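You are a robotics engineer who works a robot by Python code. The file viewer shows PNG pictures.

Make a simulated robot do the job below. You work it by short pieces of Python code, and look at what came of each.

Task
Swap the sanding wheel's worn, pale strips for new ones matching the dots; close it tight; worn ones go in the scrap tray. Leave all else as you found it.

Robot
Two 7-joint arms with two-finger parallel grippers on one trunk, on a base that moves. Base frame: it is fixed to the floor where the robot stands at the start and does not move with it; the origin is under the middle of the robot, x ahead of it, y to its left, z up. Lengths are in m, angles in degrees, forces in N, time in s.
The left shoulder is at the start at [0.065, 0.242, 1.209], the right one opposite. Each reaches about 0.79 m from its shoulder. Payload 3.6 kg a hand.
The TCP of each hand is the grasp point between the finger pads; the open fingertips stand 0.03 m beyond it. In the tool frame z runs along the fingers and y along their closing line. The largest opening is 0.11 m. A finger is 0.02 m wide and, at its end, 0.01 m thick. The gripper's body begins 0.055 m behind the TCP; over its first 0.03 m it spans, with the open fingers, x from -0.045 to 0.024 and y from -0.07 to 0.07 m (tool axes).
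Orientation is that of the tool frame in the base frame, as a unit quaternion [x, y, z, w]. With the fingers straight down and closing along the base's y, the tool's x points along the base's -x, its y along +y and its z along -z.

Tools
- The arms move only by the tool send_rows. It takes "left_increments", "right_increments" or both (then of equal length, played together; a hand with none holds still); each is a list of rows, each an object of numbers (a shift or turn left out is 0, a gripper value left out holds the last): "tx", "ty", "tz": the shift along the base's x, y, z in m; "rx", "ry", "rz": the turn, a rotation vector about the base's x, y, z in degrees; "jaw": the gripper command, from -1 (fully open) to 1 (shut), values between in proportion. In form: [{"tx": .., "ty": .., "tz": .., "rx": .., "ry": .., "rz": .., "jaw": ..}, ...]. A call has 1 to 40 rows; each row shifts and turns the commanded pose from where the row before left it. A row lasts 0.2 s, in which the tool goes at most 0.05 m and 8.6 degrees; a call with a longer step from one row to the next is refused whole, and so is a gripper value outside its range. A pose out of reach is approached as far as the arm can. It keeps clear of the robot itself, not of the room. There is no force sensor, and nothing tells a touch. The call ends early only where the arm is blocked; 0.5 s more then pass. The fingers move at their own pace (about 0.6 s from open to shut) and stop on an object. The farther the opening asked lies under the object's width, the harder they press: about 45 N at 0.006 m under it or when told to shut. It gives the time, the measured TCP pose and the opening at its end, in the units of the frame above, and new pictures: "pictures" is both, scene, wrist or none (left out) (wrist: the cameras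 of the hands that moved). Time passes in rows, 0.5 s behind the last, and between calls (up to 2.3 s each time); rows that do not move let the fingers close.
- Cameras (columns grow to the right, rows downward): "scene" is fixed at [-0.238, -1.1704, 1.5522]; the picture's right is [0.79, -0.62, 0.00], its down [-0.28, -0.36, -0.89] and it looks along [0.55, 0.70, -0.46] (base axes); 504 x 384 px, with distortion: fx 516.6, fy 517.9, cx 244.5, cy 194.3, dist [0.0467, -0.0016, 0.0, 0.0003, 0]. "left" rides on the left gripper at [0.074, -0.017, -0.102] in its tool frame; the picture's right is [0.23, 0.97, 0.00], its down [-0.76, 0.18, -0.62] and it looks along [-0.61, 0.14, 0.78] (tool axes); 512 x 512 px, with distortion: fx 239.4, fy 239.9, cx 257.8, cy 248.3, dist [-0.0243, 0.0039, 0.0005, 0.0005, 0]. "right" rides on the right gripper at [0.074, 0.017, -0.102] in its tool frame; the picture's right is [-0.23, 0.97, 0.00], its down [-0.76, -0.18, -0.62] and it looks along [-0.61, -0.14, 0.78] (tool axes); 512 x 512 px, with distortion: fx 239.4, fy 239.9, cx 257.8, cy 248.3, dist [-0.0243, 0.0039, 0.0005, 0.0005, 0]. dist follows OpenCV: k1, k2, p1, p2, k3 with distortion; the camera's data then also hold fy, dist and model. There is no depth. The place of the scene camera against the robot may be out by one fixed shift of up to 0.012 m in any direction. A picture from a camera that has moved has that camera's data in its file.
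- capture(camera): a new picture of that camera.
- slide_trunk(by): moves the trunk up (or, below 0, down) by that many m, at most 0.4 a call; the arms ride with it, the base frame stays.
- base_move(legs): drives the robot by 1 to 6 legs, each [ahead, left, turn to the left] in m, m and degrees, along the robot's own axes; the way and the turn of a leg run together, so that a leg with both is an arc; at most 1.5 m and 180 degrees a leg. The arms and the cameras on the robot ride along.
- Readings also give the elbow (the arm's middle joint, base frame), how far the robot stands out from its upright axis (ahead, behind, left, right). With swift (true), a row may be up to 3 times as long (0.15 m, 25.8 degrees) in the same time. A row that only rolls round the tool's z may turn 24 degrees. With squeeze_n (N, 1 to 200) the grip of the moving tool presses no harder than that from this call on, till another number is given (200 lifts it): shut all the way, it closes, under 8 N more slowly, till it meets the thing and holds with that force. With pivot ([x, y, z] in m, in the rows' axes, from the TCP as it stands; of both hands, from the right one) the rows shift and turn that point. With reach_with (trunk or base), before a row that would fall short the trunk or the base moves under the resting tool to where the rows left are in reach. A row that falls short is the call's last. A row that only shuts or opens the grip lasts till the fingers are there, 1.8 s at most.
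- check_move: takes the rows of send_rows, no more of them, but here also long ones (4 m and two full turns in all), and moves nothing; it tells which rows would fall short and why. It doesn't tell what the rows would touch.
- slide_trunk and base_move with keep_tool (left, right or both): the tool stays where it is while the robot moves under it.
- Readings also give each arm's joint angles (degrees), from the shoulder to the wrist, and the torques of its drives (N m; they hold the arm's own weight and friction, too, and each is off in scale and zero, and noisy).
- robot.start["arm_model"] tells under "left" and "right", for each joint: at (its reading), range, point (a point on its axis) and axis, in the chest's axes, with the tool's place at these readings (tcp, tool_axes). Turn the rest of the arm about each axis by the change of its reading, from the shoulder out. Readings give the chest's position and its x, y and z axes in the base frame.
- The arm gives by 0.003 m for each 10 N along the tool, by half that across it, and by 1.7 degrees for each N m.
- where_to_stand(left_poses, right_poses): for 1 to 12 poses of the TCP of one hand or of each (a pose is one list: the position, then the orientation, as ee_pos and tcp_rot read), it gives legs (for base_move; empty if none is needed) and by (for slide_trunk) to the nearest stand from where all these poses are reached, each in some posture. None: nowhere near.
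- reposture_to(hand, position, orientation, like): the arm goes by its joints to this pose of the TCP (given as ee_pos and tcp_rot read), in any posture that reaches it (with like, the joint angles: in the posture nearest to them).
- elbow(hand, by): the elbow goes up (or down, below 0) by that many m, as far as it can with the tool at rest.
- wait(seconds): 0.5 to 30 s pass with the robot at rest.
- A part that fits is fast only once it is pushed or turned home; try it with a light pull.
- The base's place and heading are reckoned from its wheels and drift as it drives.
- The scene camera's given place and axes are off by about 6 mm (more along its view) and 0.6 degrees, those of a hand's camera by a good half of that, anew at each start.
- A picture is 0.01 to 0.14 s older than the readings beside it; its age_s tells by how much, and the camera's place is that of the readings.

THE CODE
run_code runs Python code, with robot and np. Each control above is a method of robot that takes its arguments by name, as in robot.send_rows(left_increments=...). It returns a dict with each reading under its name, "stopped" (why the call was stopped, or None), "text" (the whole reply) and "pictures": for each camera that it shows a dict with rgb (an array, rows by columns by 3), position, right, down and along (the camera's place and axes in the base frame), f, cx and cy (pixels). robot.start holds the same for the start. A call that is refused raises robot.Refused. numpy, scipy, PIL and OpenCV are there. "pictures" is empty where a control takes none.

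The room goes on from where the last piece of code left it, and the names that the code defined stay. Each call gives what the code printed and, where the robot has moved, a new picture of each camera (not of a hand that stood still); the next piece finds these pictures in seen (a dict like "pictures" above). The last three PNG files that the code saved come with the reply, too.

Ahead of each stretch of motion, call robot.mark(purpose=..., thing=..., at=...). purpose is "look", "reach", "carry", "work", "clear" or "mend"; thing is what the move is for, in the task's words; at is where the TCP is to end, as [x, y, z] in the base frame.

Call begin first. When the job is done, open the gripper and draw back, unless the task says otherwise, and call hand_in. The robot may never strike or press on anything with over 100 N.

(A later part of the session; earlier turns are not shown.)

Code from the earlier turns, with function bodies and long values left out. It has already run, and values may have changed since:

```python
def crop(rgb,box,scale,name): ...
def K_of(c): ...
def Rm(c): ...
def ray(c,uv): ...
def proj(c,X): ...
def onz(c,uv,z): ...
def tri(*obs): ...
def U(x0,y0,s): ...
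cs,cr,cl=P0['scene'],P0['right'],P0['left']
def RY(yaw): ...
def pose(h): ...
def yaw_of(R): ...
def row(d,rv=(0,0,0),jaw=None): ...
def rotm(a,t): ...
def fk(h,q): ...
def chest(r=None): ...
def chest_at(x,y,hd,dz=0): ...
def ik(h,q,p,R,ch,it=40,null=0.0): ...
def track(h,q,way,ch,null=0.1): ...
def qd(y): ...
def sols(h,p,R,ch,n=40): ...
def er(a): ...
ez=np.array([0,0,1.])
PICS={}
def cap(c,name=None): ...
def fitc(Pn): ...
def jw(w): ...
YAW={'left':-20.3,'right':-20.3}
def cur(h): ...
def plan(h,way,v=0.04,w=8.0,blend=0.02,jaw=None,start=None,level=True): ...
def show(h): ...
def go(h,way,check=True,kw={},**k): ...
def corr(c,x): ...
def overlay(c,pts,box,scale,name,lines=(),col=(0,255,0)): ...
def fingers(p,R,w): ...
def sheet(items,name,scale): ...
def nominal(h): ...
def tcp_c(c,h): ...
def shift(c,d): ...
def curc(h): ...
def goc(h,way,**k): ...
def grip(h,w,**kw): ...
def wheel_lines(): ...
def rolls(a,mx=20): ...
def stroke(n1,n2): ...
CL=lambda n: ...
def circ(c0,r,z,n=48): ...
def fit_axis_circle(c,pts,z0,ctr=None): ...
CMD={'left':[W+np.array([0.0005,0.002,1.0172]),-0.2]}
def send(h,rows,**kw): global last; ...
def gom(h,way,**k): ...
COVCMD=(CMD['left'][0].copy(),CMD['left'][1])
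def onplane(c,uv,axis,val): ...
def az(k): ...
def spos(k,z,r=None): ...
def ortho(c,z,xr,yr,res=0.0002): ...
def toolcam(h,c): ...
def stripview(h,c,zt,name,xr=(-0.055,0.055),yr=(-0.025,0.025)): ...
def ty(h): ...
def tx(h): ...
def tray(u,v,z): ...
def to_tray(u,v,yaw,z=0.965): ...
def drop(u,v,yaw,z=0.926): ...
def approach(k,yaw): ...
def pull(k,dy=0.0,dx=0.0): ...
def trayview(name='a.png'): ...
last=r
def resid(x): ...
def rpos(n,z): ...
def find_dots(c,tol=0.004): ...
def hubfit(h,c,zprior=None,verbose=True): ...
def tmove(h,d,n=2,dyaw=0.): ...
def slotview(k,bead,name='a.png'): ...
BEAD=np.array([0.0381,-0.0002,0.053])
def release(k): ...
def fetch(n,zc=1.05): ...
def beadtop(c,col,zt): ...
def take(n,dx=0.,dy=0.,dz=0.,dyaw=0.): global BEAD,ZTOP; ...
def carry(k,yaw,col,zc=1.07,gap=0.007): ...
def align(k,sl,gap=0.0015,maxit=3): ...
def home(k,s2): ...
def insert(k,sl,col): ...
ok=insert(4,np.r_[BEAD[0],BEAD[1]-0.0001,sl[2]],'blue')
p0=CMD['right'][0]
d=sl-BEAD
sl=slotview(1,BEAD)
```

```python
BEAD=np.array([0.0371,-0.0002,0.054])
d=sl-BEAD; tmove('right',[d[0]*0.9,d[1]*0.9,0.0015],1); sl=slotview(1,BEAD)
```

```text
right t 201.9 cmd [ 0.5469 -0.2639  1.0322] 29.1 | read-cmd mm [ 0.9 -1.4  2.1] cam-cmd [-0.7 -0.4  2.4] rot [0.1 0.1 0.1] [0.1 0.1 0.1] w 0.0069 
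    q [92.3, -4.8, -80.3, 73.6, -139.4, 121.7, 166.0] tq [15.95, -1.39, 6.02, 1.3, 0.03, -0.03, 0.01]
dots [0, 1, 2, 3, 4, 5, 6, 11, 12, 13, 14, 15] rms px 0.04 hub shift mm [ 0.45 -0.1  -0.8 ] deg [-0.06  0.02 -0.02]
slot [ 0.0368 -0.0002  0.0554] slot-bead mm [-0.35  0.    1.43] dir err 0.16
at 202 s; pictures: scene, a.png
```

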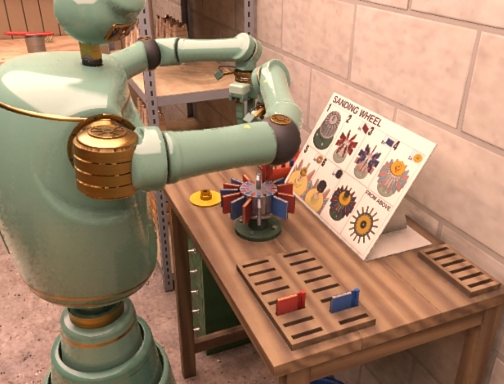

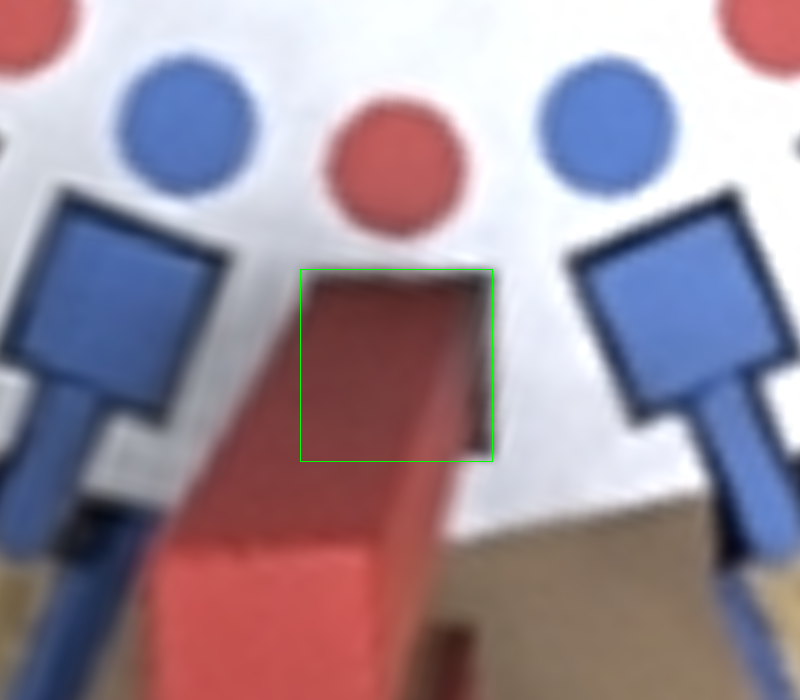

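```python
ok=insert(1,sl,'red'); print(ok)
```

```text
right t 202.7 cmd [ 0.5472 -0.2637  1.0252] 29.1 | read-cmd mm [ 1.4 -0.4  1.4] cam-cmd [ 0.5 -0.8  0.7] rot [-0.1  0.3 -0. ] [-0.   0.3  0.2] w 0.0069 
    q [91.5, -5.1, -80.7, 72.9, -139.7, 121.0, 166.0] tq [16.65, -0.77, 5.96, 1.17, -0.1, -0.29, -0.06]
dots [0, 1, 2, 3, 4, 5, 6, 11, 12, 13, 14, 15] rms px 0.05 hub shift mm [ 0.72 -0.88 -1.41] deg [-0.09 -0.03  0.05]
slot [ 0.0379 -0.0001  0.0476] slot-bead mm [ 0.83  0.11 -6.41] dir err 0.14
shift in grip mm [0.15 0.65 0.01]
right t 204.6 cmd [ 0.5472 -0.2637  0.9796] 29.1 | read-cmd mm [ 0.1 -0.6  5.6] cam-cmd [-1.3  0.4  3.9] rot [0.1 0.  0.2] [-0.1  0.1  0.3] w 0.0069 
    q [86.6, -4.8, -82.3, 73.0, -141.8, 116.8, 167.9] tq [13.63, -1.78, 3.73, 1.42, 0.39, 0.36, -0.01]
dots [0, 1, 2, 3, 4, 5, 12, 13, 14, 15] rms px 0.06 hub shift mm [-0.47  0.11 -1.24] deg [-0.15 -0.03  0.06]
slot [ 0.0377 -0.0004  0.0048] slot-bead mm [  0.6   -0.18 -49.17] dir err 0.19
depth mm 49.2
True
at 205 s; pictures: scene, right, a.png
```

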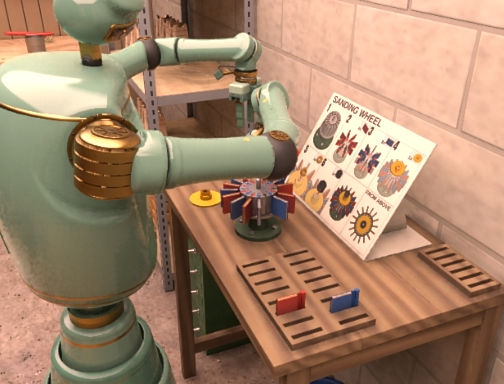

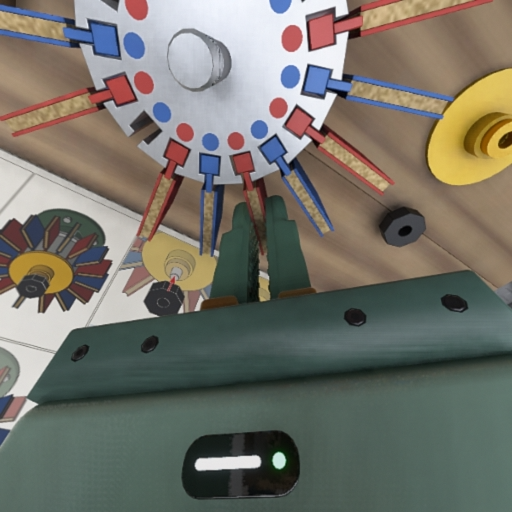

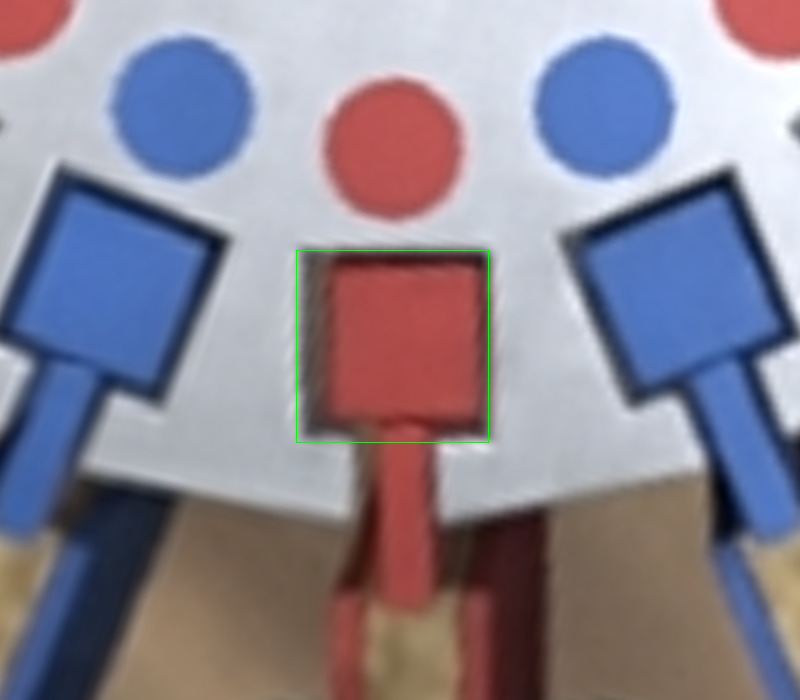

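```python
release(1)
fetch('b1',1.072)
p0=CMD['right'][0]; q=spos(14,1.09)
print(robot.check_move(right_increments=[row((0,0,1.09-p0[2]))]+[row((q-p0)*[.5,.5,0],(0,0,(az(14)-164)/2))]*2+[row((0,0,0.976-1.09))])['text'])
```

```text
right t 205.4 cmd [ 0.5472 -0.2637  0.9816] 29.1 | read-cmd mm [-0.3 -0.7  3.2] cam-cmd [-1.7  0.4  1.4] rot [0.1 0.1 0.2] [-0.1  0.1  0.3] w 0.0168 
    q [86.6, -4.8, -82.3, 73.2, -141.8, 116.8, 167.9] tq [16.79, -1.36, 6.12, 1.83, 0.15, 0.07, -0.05]
dots [0, 1, 2, 3, 4, 5, 12, 13, 14, 15] rms px 0.05 hub shift mm [-0.45  0.14 -1.3 ] deg [-0.1  -0.02  0.05]
slot [ 0.0373 -0.0006  0.0044] slot-bead mm [  0.24  -0.35 -49.55] dir err 0.23
right t 210.7 cmd [ 0.395  -0.6501  0.953 ] 164.0 | read-cmd mm [0.4 0.2 1.9] cam-cmd [-1.4 -1.5  1.5] rot [0.  0.1 0.1] [0.  0.  0.1] w 0.0199 
    q [98.4, 62.6, -103.2, 106.9, -121.1, 93.6, 12.2] tq [12.22, -0.02, 6.44, 0.67, 0.0, -0.1, 0.01]
every row is in reach
at 211 s; pictures: scene, right, b.png, a.png
```

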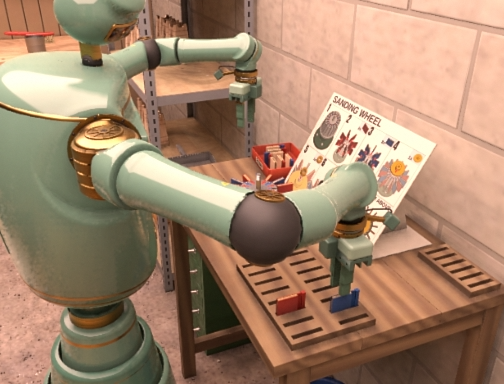

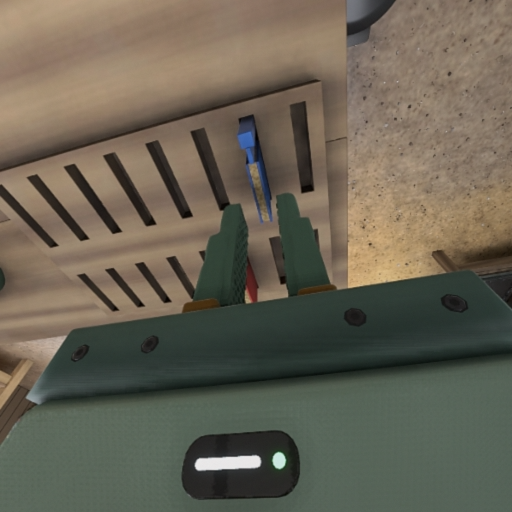

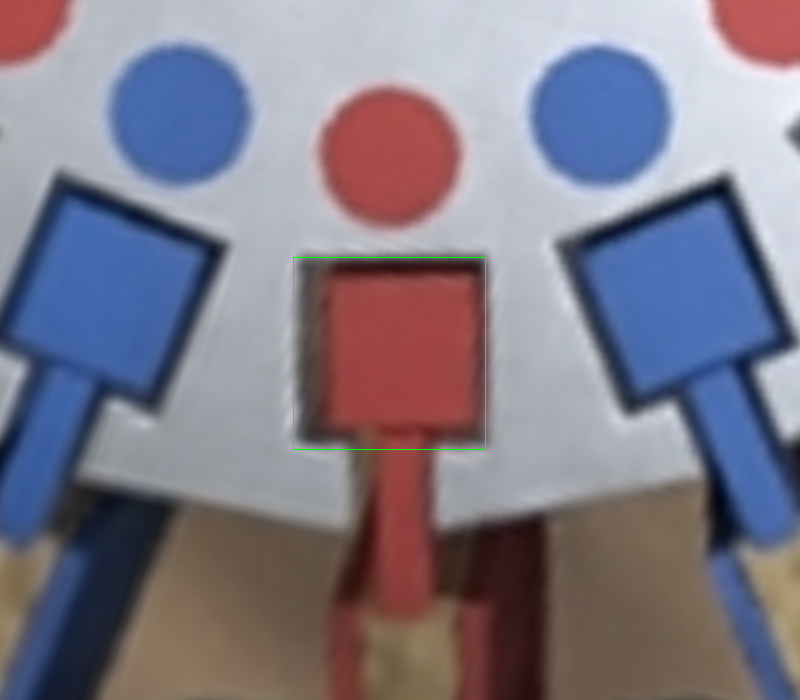

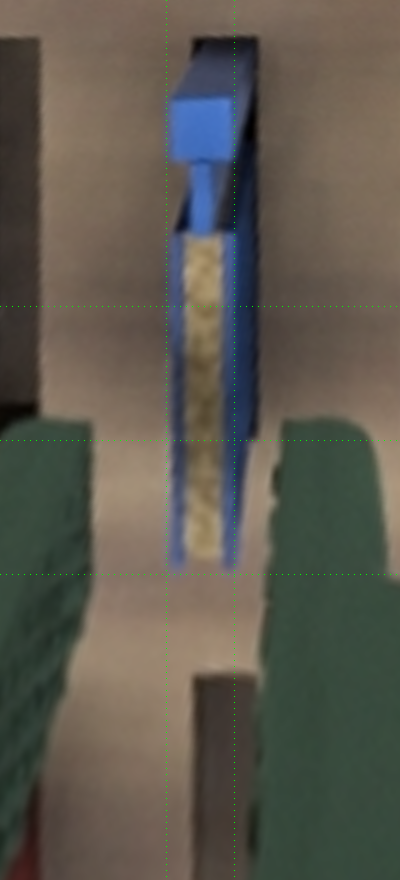

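```python
take('b1',dx=0.0005,dy=0.0003,dz=-0.001); BEAD[1]=-0.0003
sl=carry(14,az(14),'blue',1.075)
d=sl-BEAD; tmove('right',[d[0],d[1],max(0,d[2]-0.002)],2); sl=slotview(14,BEAD)
```

```text
right t 211.7 cmd [ 0.3954 -0.6506  0.9195] 164.0 | read-cmd mm [-0.1 -0.6  2.9] cam-cmd [-2.2 -1.9  2.6] rot [-0.1  0.1  0.1] [-0.1  0.2  0.1] w 0.0199 
    q [94.0, 61.6, -103.6, 105.2, -122.1, 88.9, 14.0] tq [12.66, 0.72, 6.43, 0.81, 0.06, -0.08, 0.01]
right t 213.0 cmd [ 0.3954 -0.6506  0.9315] 164.0 | read-cmd mm [ 0.  -1.1  1.3] cam-cmd [-1.5 -0.5 -0. ] rot [0.  0.2 0.1] [0.  0.2 0. ] w 0.0066 
    q [95.3, 62.0, -103.2, 105.7, -121.8, 90.6, 13.2] tq [13.17, -0.32, 6.4, 0.36, 0.0, 0.07, 0.01]
bead top [0.0396 0.0002 0.0053] (np.float64(0.007650000000000219), np.float64(0.007599999999999954)) bottom [ 0.0388 -0.0001  0.0543]
right t 218.8 cmd [ 0.5408 -0.3477  1.0398] 321.6 | read-cmd mm [ 1.2 -0.4  1.9] cam-cmd [ 0.3 -0.   3.1] rot [ 0.1 -0.1  0.1] [ 0.2 -0.2  0.2] w 0.0066 
    q [109.9, 7.9, -103.7, 82.4, -104.7, 95.7, -119.2] tq [16.69, 1.35, 6.26, -1.17, 0.08, -0.04, 0.01]
dots [0, 1, 2, 3, 8, 9, 10, 11, 12, 13, 14, 15] rms px 0.04 hub shift mm [-0.48 -1.26  0.18] deg [-0.03  0.08  0.02]
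slot [ 0.0387 -0.0016  0.0627] slot-bead mm [-0.14 -1.25  8.41] dir err 0.19
right t 219.7 cmd [ 0.5401 -0.3488  1.0334] 321.6 | read-cmd mm [-0.6  0.5  1.3] cam-cmd [0.2 0.6 0.3] rot [ 0.2 -0.1  0.1] [ 0.2 -0.1  0.1] w 0.0066 
    q [109.1, 8.2, -104.1, 82.9, -105.1, 94.9, -118.6] tq [17.37, 0.22, 6.17, -1.6, 0.16, 0.08, -0.05]
dots [0, 1, 2, 3, 8, 9, 10, 11, 12, 13, 14, 15] rms px 0.04 hub shift mm [ 0.12 -0.3  -1.08] deg [-0.04  0.1  -0.  ]
slot [0.0385 0.0004 0.0548] slot-bead mm [-0.34  0.66  0.56] dir err 0.11
at 220 s; pictures: scene, right, a.png
```

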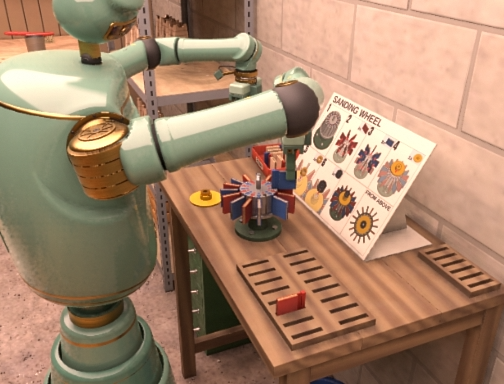

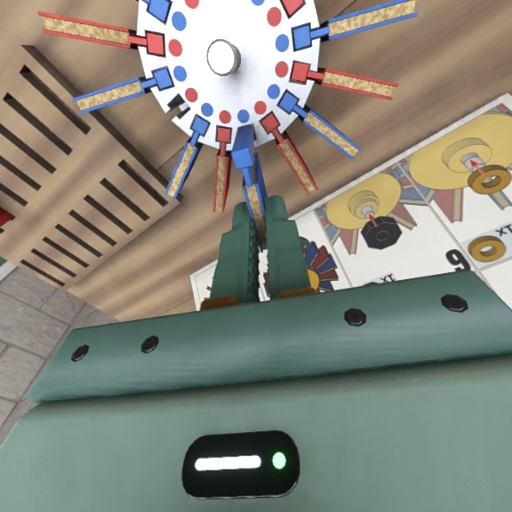

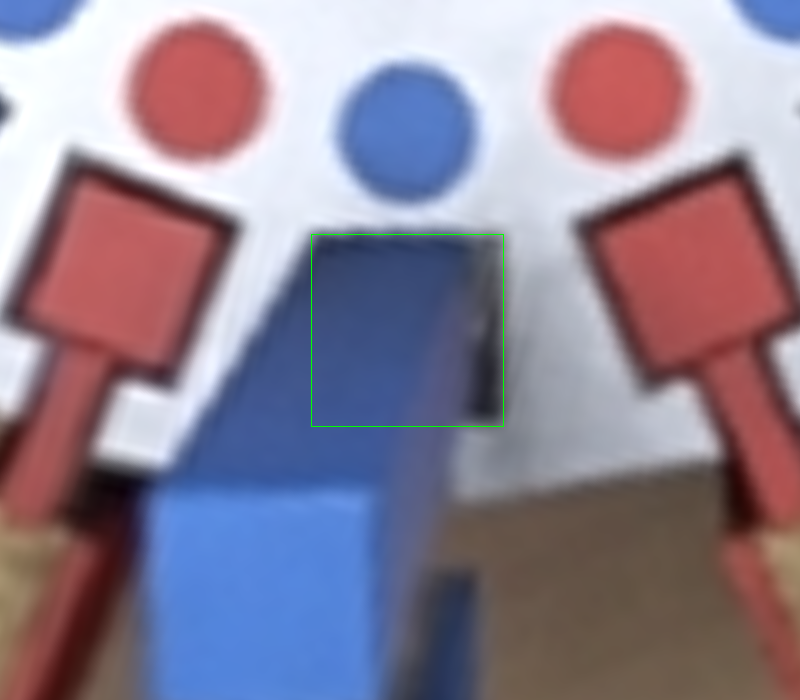

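```python
BEAD[0]=0.0389
tmove('right',[-0.0004,0.0008,0.0],1); sl=slotview(14,BEAD)
```

```text
right t 220.2 cmd [ 0.5409 -0.3484  1.0334] 321.6 | read-cmd mm [ 1.5 -0.4  0.1] cam-cmd [ 0.3 -0.1  1.7] rot [ 0.1 -0.   0.1] [ 0.2 -0.2  0.3] w 0.0066 
    q [109.2, 8.0, -104.1, 82.6, -105.0, 94.9, -118.8] tq [17.28, 0.3, 6.17, -1.61, 0.2, 0.09, -0.05]
dots [0, 1, 2, 3, 8, 9, 10, 11, 12, 13, 14, 15] rms px 0.05 hub shift mm [-0.12 -0.76 -0.37] deg [-0.08  0.07  0.11]
slot [ 0.0394 -0.0003  0.0554] slot-bead mm [ 0.47 -0.02  1.15] dir err 0.16
at 220 s; pictures: scene, a.png
```

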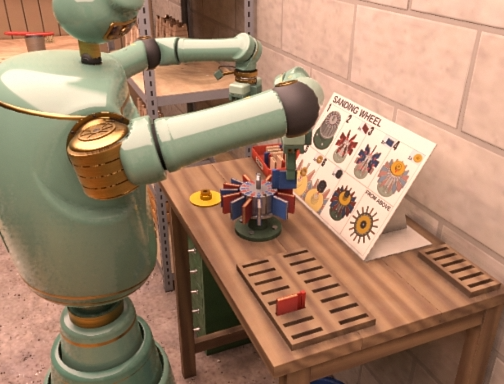

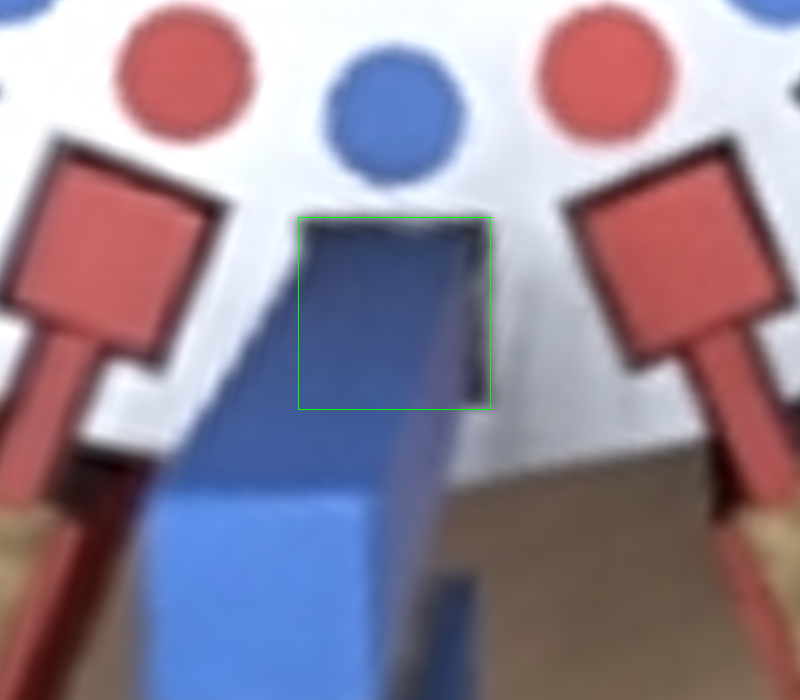

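```python
ok=insert(14,sl-[0.0002,0,0],'blue'); print(ok)
```

```text
right t 221.0 cmd [ 0.5407 -0.3481  1.0267] 321.6 | read-cmd mm [1.5 0.1 2.7] cam-cmd [ 1.2 -1.3  1.8] rot [ 0.1 -0.1  0.1] [ 0.1 -0.3  0.2] w 0.0066 
    q [108.6, 7.8, -104.3, 82.5, -105.4, 94.5, -118.4] tq [15.79, -0.45, 6.33, -0.46, 0.5, -0.04, 0.02]
dots [0, 1, 2, 3, 8, 9, 10, 11, 12, 13, 14, 15] rms px 0.05 hub shift mm [ 0.3  -2.04 -1.53] deg [-0.07  0.07  0.05]
slot [ 0.0395 -0.0008  0.0499] slot-bead mm [ 0.61 -0.48 -4.39] dir err 0.13
shift in grip mm [0.1  0.03 0.  ]
right t 222.8 cmd [ 0.5407 -0.3481  0.9791] 321.6 | read-cmd mm [ 1.3 -0.6  6. ] cam-cmd [-0.7  0.4  5.4] rot [-0.1 -0.3  0.3] [ 0.  -0.4  0.3] w 0.0066 
    q [103.9, 7.3, -106.3, 82.1, -107.8, 90.0, -115.9] tq [12.88, -1.48, 5.01, 0.57, 0.96, 0.08, -0.02]
dots [0, 1, 2, 9, 10, 11, 12, 13, 14, 15] rms px 0.04 hub shift mm [-1.45 -0.37 -0.2 ] deg [-0.09  0.08  0.15]
slot [ 0.0393 -0.0004  0.0045] slot-bead mm [  0.37  -0.09 -49.78] dir err 0.2
depth mm 49.8
True
at 223 s; pictures: scene, right, a.png
```

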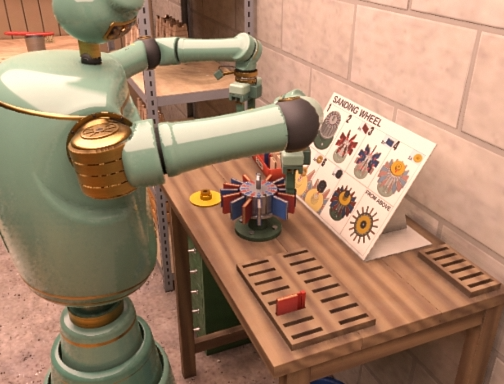

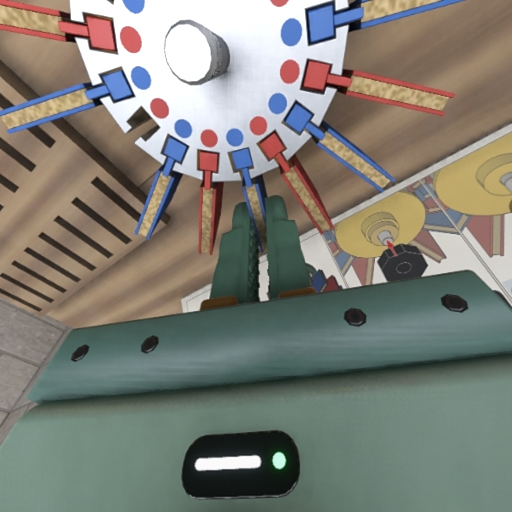

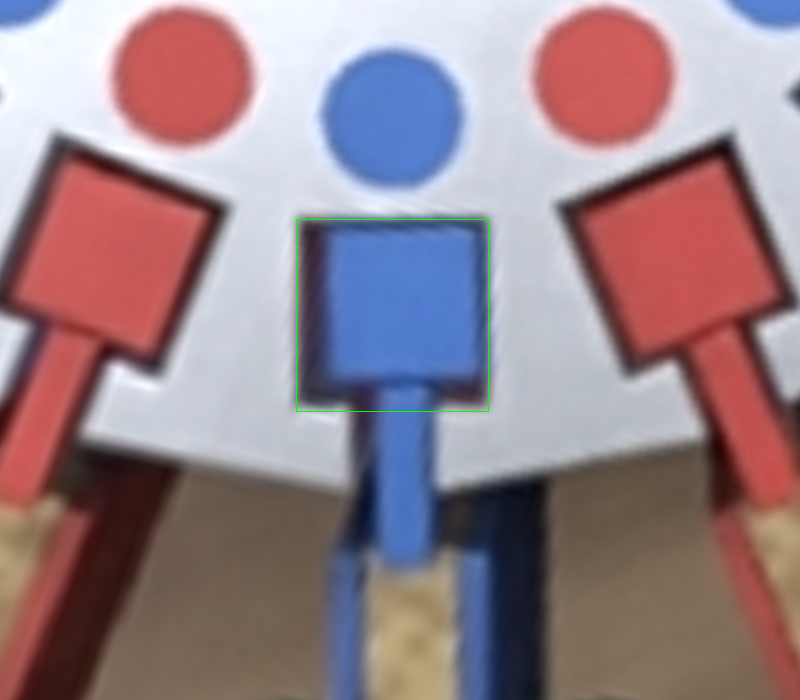

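```python
release(14)
fetch('r1',1.06)
```

```text
right t 223.6 cmd [ 0.5407 -0.3481  0.9811] 321.6 | read-cmd mm [-0.1  0.7  2.2] cam-cmd [0.1 0.6 3.2] rot [-0.1 -0.2  0.3] [ 0.1 -0.3  0.2] w 0.0164 
    q [103.9, 7.3, -106.3, 82.4, -107.8, 90.0, -115.7] tq [17.11, 0.86, 6.29, -0.98, 0.12, 0.0, -0.02]
dots [0, 1, 2, 9, 10, 11, 12, 13, 14, 15] rms px 0.05 hub shift mm [ 0.64 -1.41  0.39] deg [-0.08  0.08 -0.01]
slot [ 0.0374 -0.0008  0.0038] slot-bead mm [ -1.46  -0.45 -50.42] dir err 0.25
right t 229.2 cmd [ 0.3087 -0.5906  0.953 ] 164.0 | read-cmd mm [2.2 0.4 2. ] cam-cmd [2.4 0.6 2.1] rot [-0.1  0.4 -0.1] [-0.   0.2  0.1] w 0.0197 
    q [94.6, 72.2, -101.0, 130.7, -128.7, 96.5, 25.9] tq [9.79, 0.67, 5.53, 1.31, -0.02, 0.04, 0.0]
at 229 s; pictures: scene, right, b.png, a.png
```

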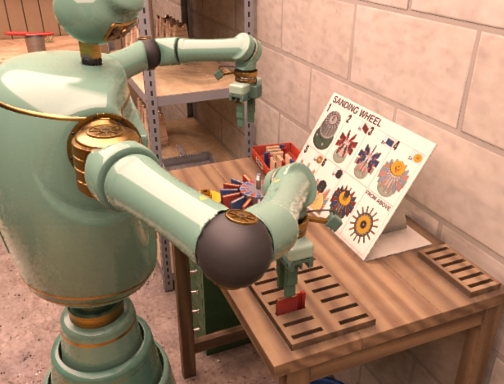

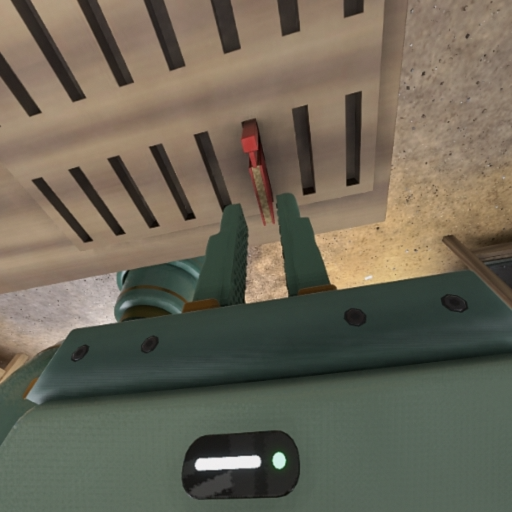

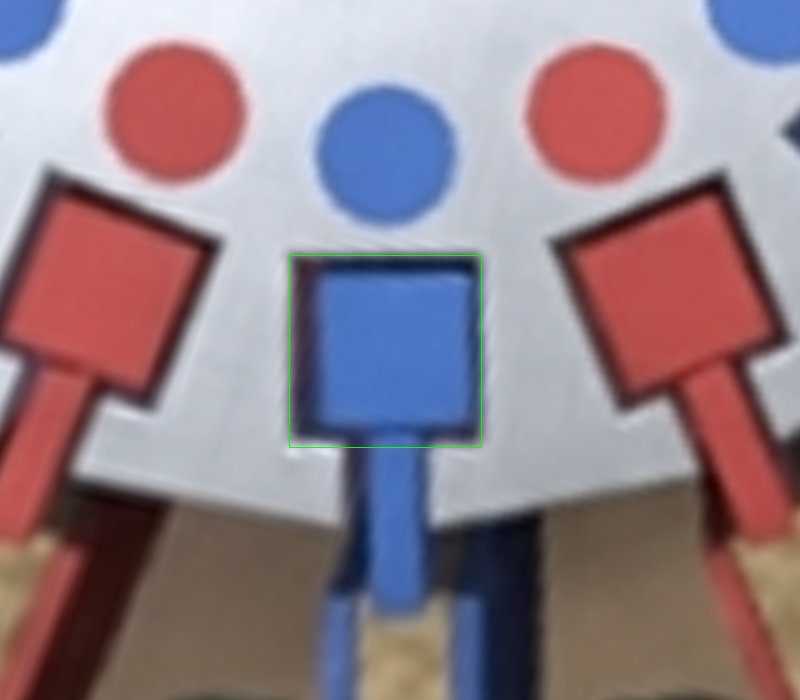

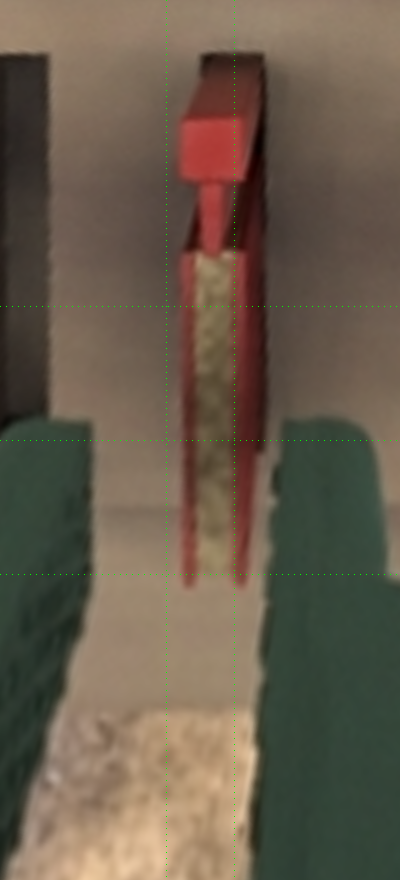

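```python
take('r1',dx=-0.001,dy=0.0015,dz=-0.001); BEAD[1]=-0.0003
sl=carry(11,az(11),'red',1.068)
d=sl-BEAD; tmove('right',[d[0]*0.8,d[1]*0.8,max(0,d[2]-0.0025)],2); sl=slotview(11,BEAD)
```

```text
right t 230.5 cmd [ 0.3074 -0.5917  0.9195] 164.0 | read-cmd mm [1.4 0.4 3.1] cam-cmd [1.4 0.8 2.2] rot [-0.1  0.4 -0.1] [-0.2  0.2  0.1] w 0.0197 
    q [89.6, 71.2, -102.6, 129.0, -131.7, 91.4, 28.3] tq [9.6, 1.41, 5.55, 1.84, 0.04, 0.0, 0.0]
right t 231.6 cmd [ 0.3074 -0.5917  0.9315] 164.0 | read-cmd mm [2.4 1.6 1.4] cam-cmd [1.3 1.7 1.3] rot [-0.1  0.4 -0.1] [-0.1  0.1  0.2] w 0.0065 
    q [91.0, 71.7, -101.7, 129.7, -130.8, 93.2, 27.4] tq [9.73, 0.78, 5.73, 1.21, 0.14, 0.06, -0.06]
bead top [0.0374 0.0007 0.0052] (np.float64(0.007600000000000218), np.float64(0.008599999999999948)) bottom [0.0366 0.0004 0.0542]
right t 235.7 cmd [ 0.4608 -0.3715  1.0397] 254.1 | read-cmd mm [-0.7  1.   3.6] cam-cmd [-1.3  0.   3.5] rot [0.1 0.1 0.1] [ 0.2 -0.   0.3] w 0.0065 
    q [107.0, 21.2, -97.0, 106.4, -113.4, 101.2, -41.7] tq [14.73, 0.62, 6.37, -0.99, 0.12, -0.05, -0.06]
dots [0, 1, 4, 5, 6, 7, 8, 9, 10, 11, 12, 13, 14, 15] rms px 0.05 hub shift mm [-0.54 -1.5  -1.31] deg [ 0.01  0.15 -0.02]
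slot [0.0352 0.0014 0.0646] slot-bead mm [-1.48  1.65 10.39] dir err 0.28
right t 236.5 cmd [ 0.4618 -0.373   1.0318] 254.1 | read-cmd mm [0.1 1.1 3.4] cam-cmd [-0.2  2.8  2. ] rot [0.1 0.1 0.1] [0.3 0.  0.4] w 0.0065 
    q [106.1, 21.0, -97.6, 106.1, -114.0, 100.3, -41.5] tq [14.77, -0.02, 6.45, -0.89, 0.1, -0.11, -0.07]
dots [0, 4, 5, 6, 7, 8, 9, 10, 11, 12, 13, 14, 15] rms px 0.04 hub shift mm [-0.4   0.11 -1.39] deg [0.03 0.09 0.12]
slot [ 0.035  -0.0003  0.0554] slot-bead mm [-1.7  -0.04  1.19] dir err 0.24
at 236 s; pictures: scene, right, a.png
```

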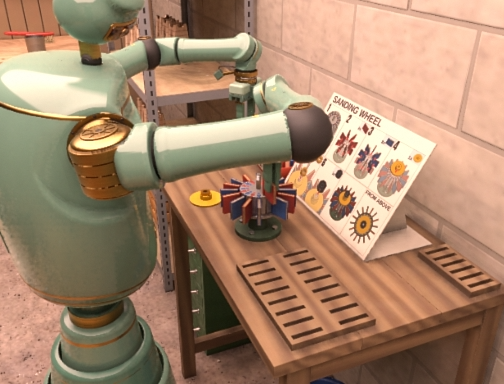

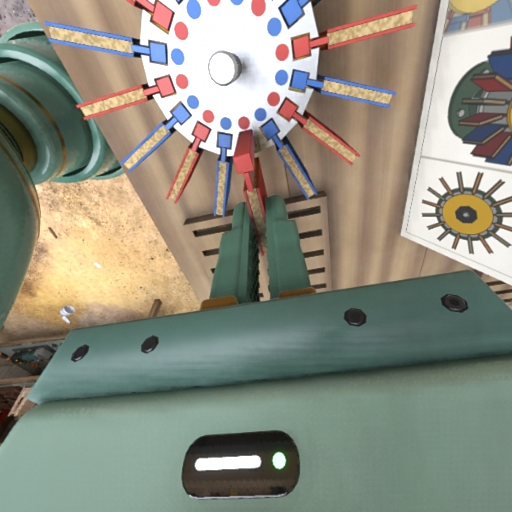

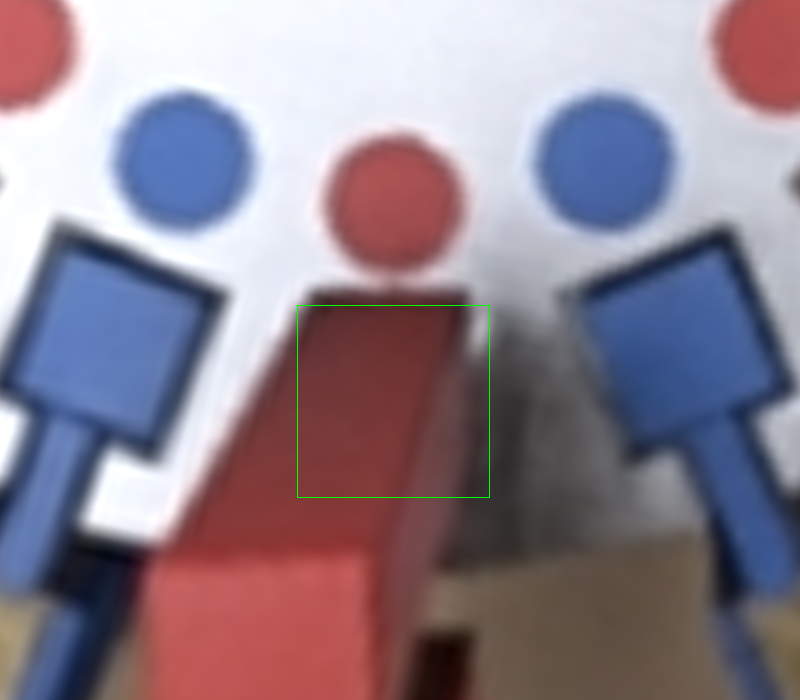

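```python
BEAD[0]=0.0368
tmove('right',[-0.0016,0.0,0.0],1); sl=slotview(11,BEAD)
```

```text
right t 237.0 cmd [ 0.4613 -0.3746  1.0318] 254.1 | read-cmd mm [2.  1.6 3.2] cam-cmd [0.4 2.2 1.2] rot [0.1 0.1 0.1] [0.2 0.  0.2] w 0.0065 
    q [106.1, 21.2, -97.6, 106.2, -114.0, 100.3, -41.6] tq [14.89, 0.52, 6.49, -0.47, 0.05, -0.08, -0.02]
dots [0, 5, 6, 7, 8, 9, 10, 11, 12, 13, 14, 15] rms px 0.04 hub shift mm [ 0.02 -0.84 -1.95] deg [ 0.03  0.05 -0.  ]
slot [ 0.0363 -0.0007  0.0551] slot-bead mm [-0.51 -0.35  0.91] dir err 0.21
at 237 s; pictures: scene, a.png
```

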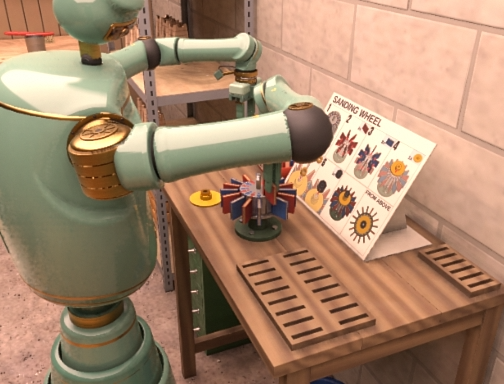

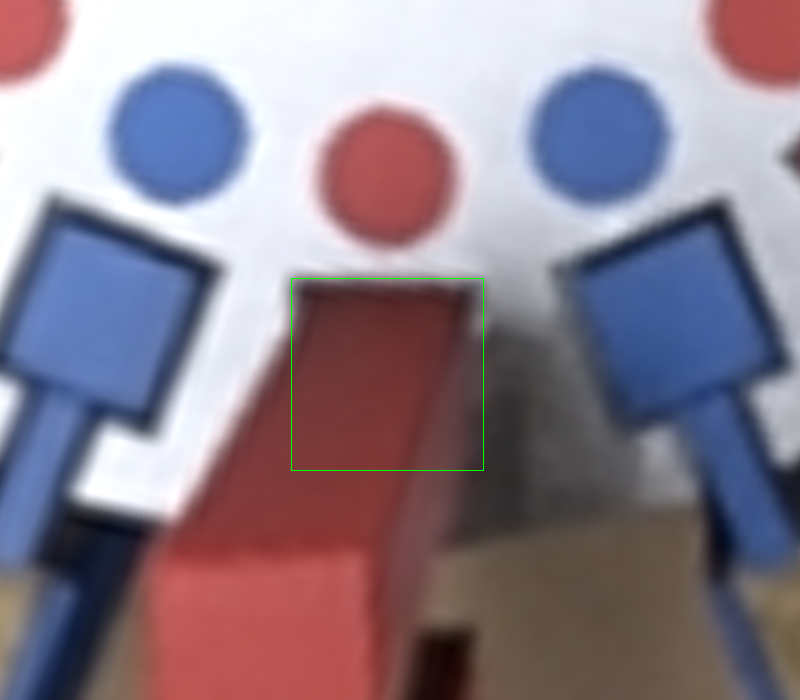

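```python
ok=insert(11,sl,'red'); print(ok)
```

```text
right t 238.1 cmd [ 0.461  -0.375   1.0254] 254.1 | read-cmd mm [1.4 1.9 1.7] cam-cmd [-1.4  0.9  2.5] rot [0.2 0.1 0.1] [0.3 0.1 0.3] w 0.0065 
    q [105.4, 21.4, -98.0, 106.2, -114.5, 99.7, -41.4] tq [15.77, -0.3, 6.27, -0.76, 0.06, 0.05, -0.05]
dots [0, 5, 6, 7, 8, 9, 10, 11, 12, 13, 14, 15] rms px 0.06 hub shift mm [-2.1  -1.32 -1.17] deg [0.04 0.1  0.02]
slot [ 0.0374 -0.0008  0.0492] slot-bead mm [ 0.65 -0.49 -4.99] dir err 0.23
shift in grip mm [0.07 0.05 0.  ]
right t 239.7 cmd [ 0.461  -0.375   0.9784] 254.1 | read-cmd mm [1.1 3.1 6. ] cam-cmd [0.1 2.7 5. ] rot [ 0.3 -0.2  0.2] [ 0.3 -0.1  0.3] w 0.0065 
    q [100.7, 20.8, -100.7, 105.8, -118.2, 95.5, -38.8] tq [12.24, -0.32, 4.95, 0.14, 0.0, -0.15, 0.01]
dots [6, 7, 8, 9, 10, 11, 12, 13, 14, 15] rms px 0.05 hub shift mm [-0.29 -0.35 -1.13] deg [0.08 0.09 0.1 ]
slot [ 0.0369 -0.0004  0.0047] slot-bead mm [  0.11  -0.09 -49.45] dir err 0.2
depth mm 49.4
True
at 240 s; pictures: scene, right, a.png
```

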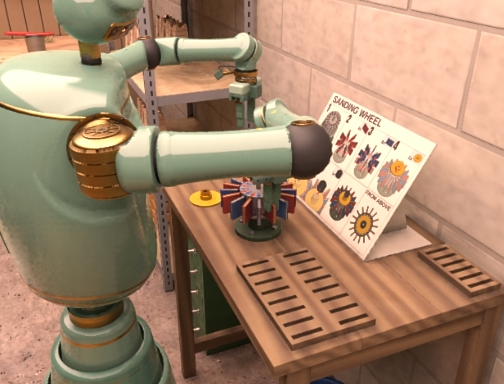

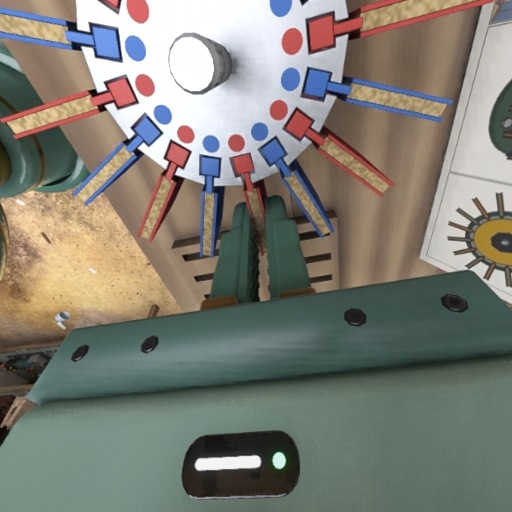

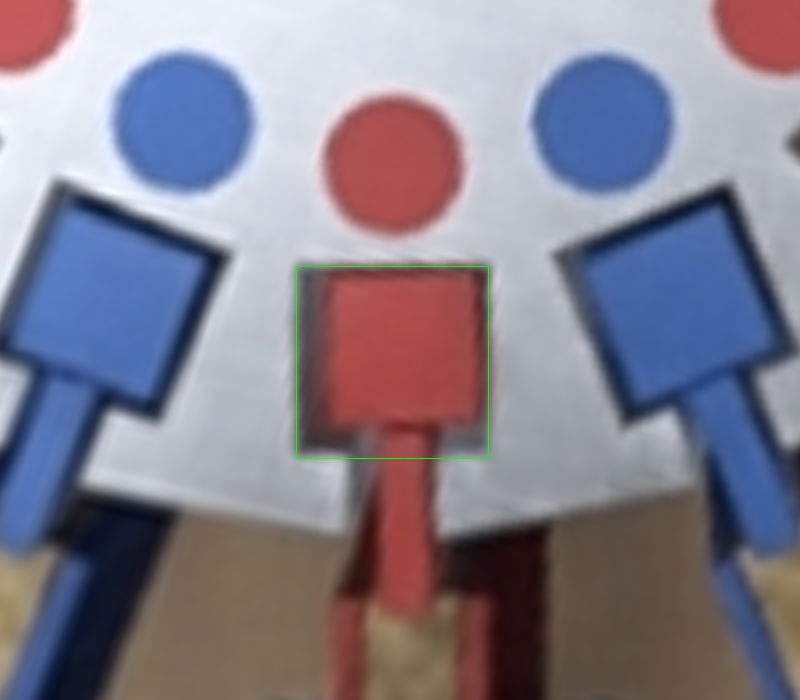

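```python
release(11)
robot.mark(purpose="clear",thing="sanding wheel",at=[0.461,-0.375,1.11])
p0,y0=CMD['right']; b=p0*[1,1,0]
gom('right',[(b+1.015*ez,y0,None,0.025),(b+1.11*ez,y0)])
PICS['full']=PICS['lastright']; crop(PICS['full']['rgb'],(100,0,380,220),4.5,'a.png')
ch=chest()
for tgt,yaw in [((0.22,-0.80,1.05),200),((0.15,-0.80,1.0),200),((0.45,-0.6,1.2),240)]:
    (q,e),=track('right',np.array(last['right_joint angles']),[CMD['right'],(tgt,yaw)],ch)
    pts=np.array([ch[1]@p+ch[0] for p in fk('right',q)[2]]); print(tgt,q.round(0),e,proj(cs,pts[[1,3,5]]).round(0).tolist(),proj(cs,tgt).round(0))
```

```text
right t 240.5 cmd [ 0.461  -0.375   0.9804] 254.1 | read-cmd mm [1.4 2.  2.2] cam-cmd [1.5 0.3 1.9] rot [-0.   0.3  0.2] [0.  0.2 0.3] w 0.0167 
    q [100.7, 20.6, -101.0, 105.3, -118.0, 95.7, -39.2] tq [14.87, 0.36, 6.33, 0.14, 0.05, -0.06, -0.04]
dots [6, 7, 8, 9, 10, 11, 12, 13, 14, 15] rms px 0.04 hub shift mm [ 0.35 -2.13 -0.23] deg [0.08 0.09 0.01]
slot [ 0.0373 -0.0013  0.0026] slot-bead mm [  0.47  -0.98 -51.62] dir err 0.25
right t 242.1 cmd [ 0.461 -0.375  1.11 ] 254.1 | read-cmd mm [2.3 1.1 2. ] cam-cmd [0.4 1.3 1.9] rot [0.2 0.1 0.2] [0.2 0.1 0.3] w 0.0167 
    q [115.2, 21.1, -94.3, 103.5, -107.1, 107.2, -47.3] tq [14.52, 0.34, 6.16, -1.86, 0.03, -0.03, -0.01]
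(0.22, -0.8, 1.05) [ 112.   97.  -98.  107. -130.  120.  -70.] 3.3197844076125555e-07 [[107.0, 166.0], [123.0, 283.0], [349.0, 207.0]] [[337. 324.]]
(0.15, -0.8, 1.0) [ 100.  109.  -96.  113. -126.  106.  -70.] 2.6386960151739015e-07 [[107.0, 166.0], [58.0, 290.0], [307.0, 259.0]] [[300. 373.]]
(0.45, -0.6, 1.2) [ 132.   45. -107.   91. -107.  121.  -77.] 2.3084886691118169e-07 [[107.0, 166.0], [270.0, 115.0], [360.0, 39.0]] [[349. 147.]]
at 242 s; pictures: scene, right, b.png, a.png
```

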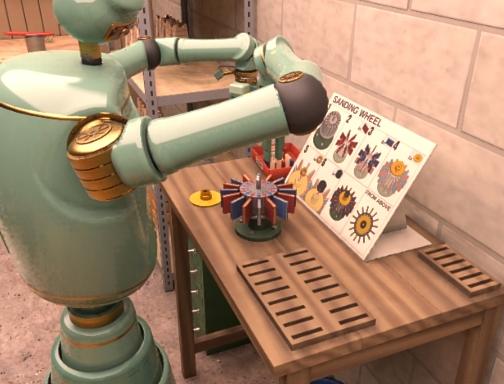

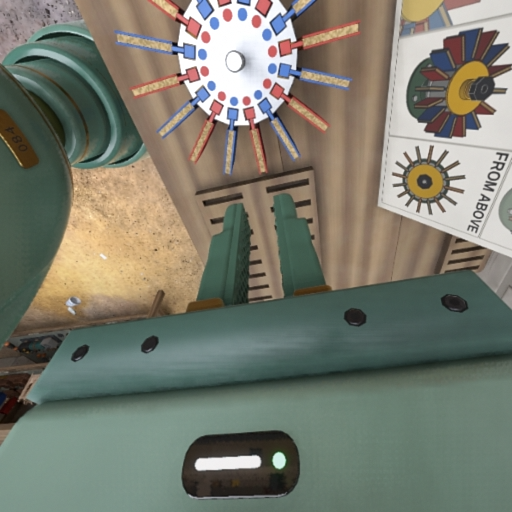

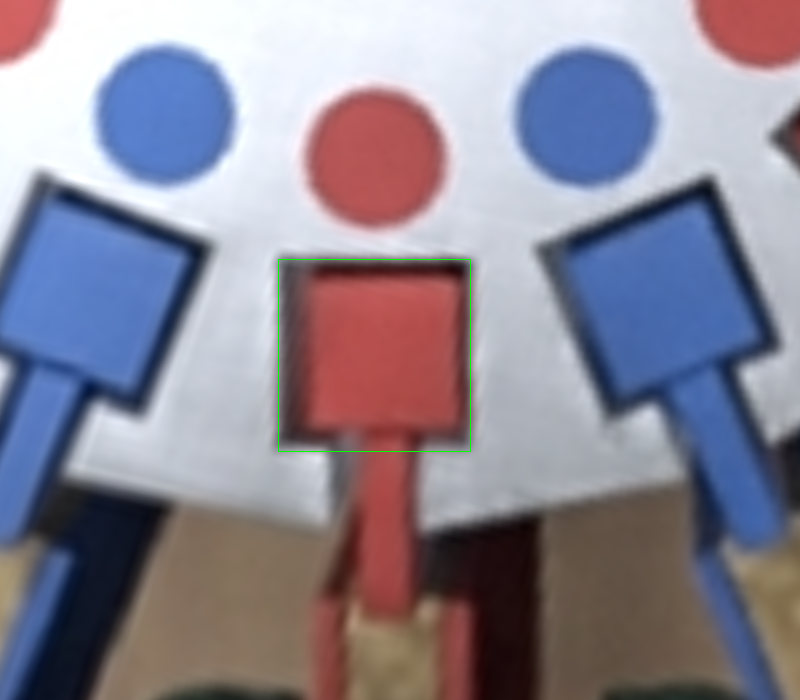

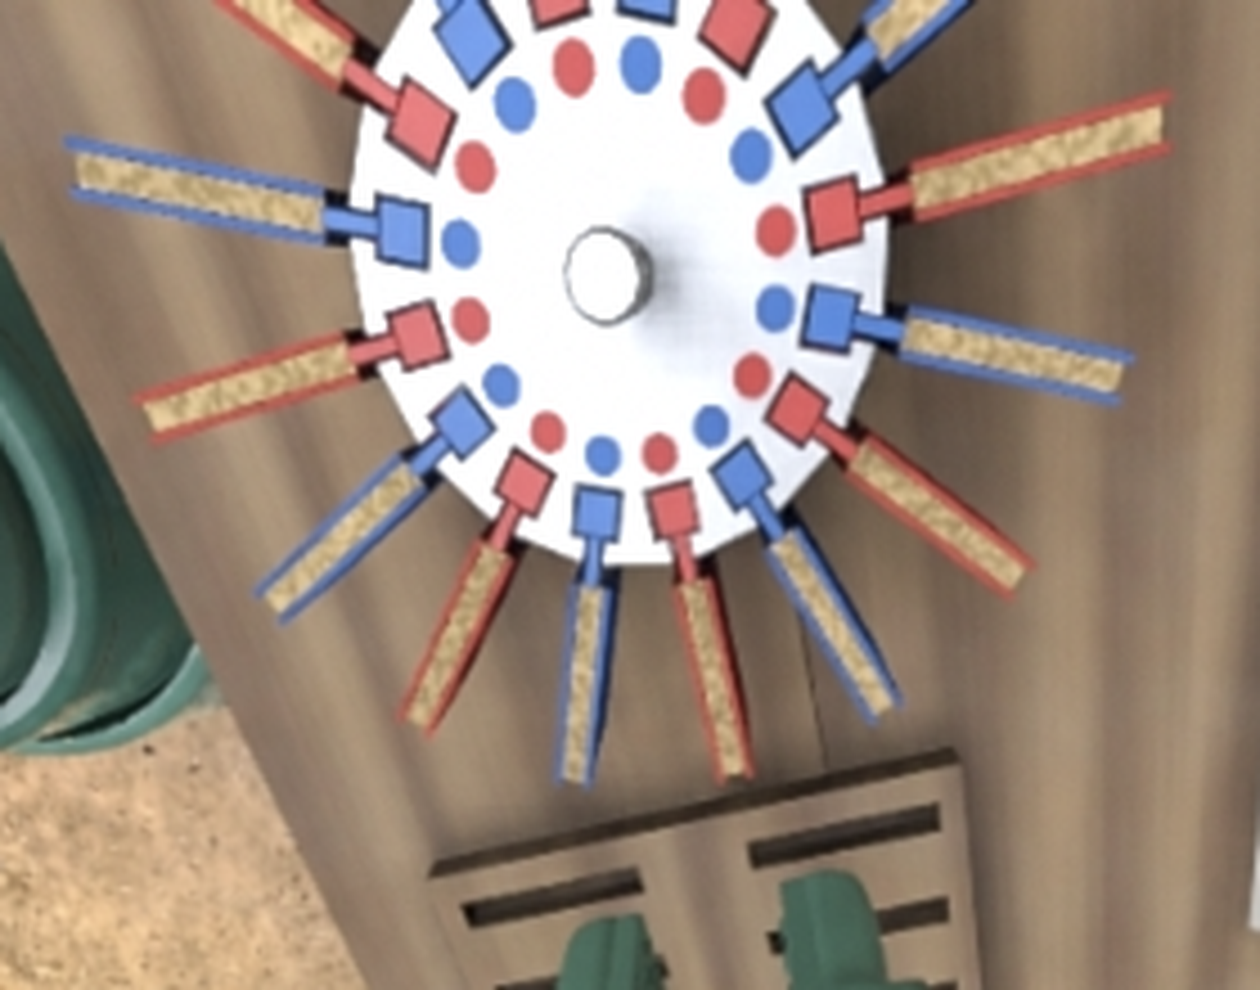

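```python
def both(wl,wr):
    global last
    rl,_=plan('left',wl,start=(CMD['left'][0],CMD['left'][1],RY(CMD['left'][1]))); rr,_=plan('right',wr,start=(CMD['right'][0],CMD['right'][1],RY(CMD['right'][1])))
    n=max(len(rl),len(rr)); rl+= [row((0,0,0))]*(n-len(rl)); rr+=[row((0,0,0))]*(n-len(rr))
    c=robot.check_move(left_increments=rl,right_increments=rr); assert 'every row' in c['text'],c['text']
    last=robot.send_rows(left_increments=rl,right_increments=rr)
    for h,rows in (('left',rl),('right',rr)):
        YAW[h]+=sum(a['rz'] for a in rows); CMD[h][0]=CMD[h][0]+np.array([[a['tx'],a['ty'],a['tz']] for a in rows]).sum(0); CMD[h][1]+=sum(a['rz'] for a in rows); show(h); PICS['last'+h]=cap(h)
cb=COVCMD[0]*[1,1,0]; print(COVCMD)
robot.mark(purpose="reach",thing="cover and washer",at=list(COVCMD[0]))
both([(cb+np.array([0.02,0.01,0.99]),-8),(cb+0.96*ez,-0.2),(cb+0.935*ez,-0.2,None,0.02)],[(np.array([0.44,-0.62,1.2]),240,0.11)])
PICS['C1']=PICS['lastleft']; crop(PICS['C1']['rgb'],(170,80,340,270),6,'a.png')
```

```text
(array([ 0.4675, -0.0856,  0.897 ]), -0.2)
left t 244.7 p [ 0.467  -0.0878  0.9375] yaw -0.1 tilt 0.3 w 0.0457 q [91.6, 59.3, -103.6, 137.1, 103.0, -95.7, 128.7] tq [9.84, 1.09, 5.82, 2.31, 0.19, 0.18, -0.07] stopped None
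right t 244.7 p [ 0.4413 -0.6211  1.203 ] yaw 240.3 tilt 0.1 w 0.1101 q [132.4, 47.6, -107.2, 91.0, -109.0, 122.6, -81.3] tq [13.47, -3.68, 6.04, -2.27, 0.1, 0.0, -0.03] stopped None
at 245 s; pictures: scene, right, left, a.png
```

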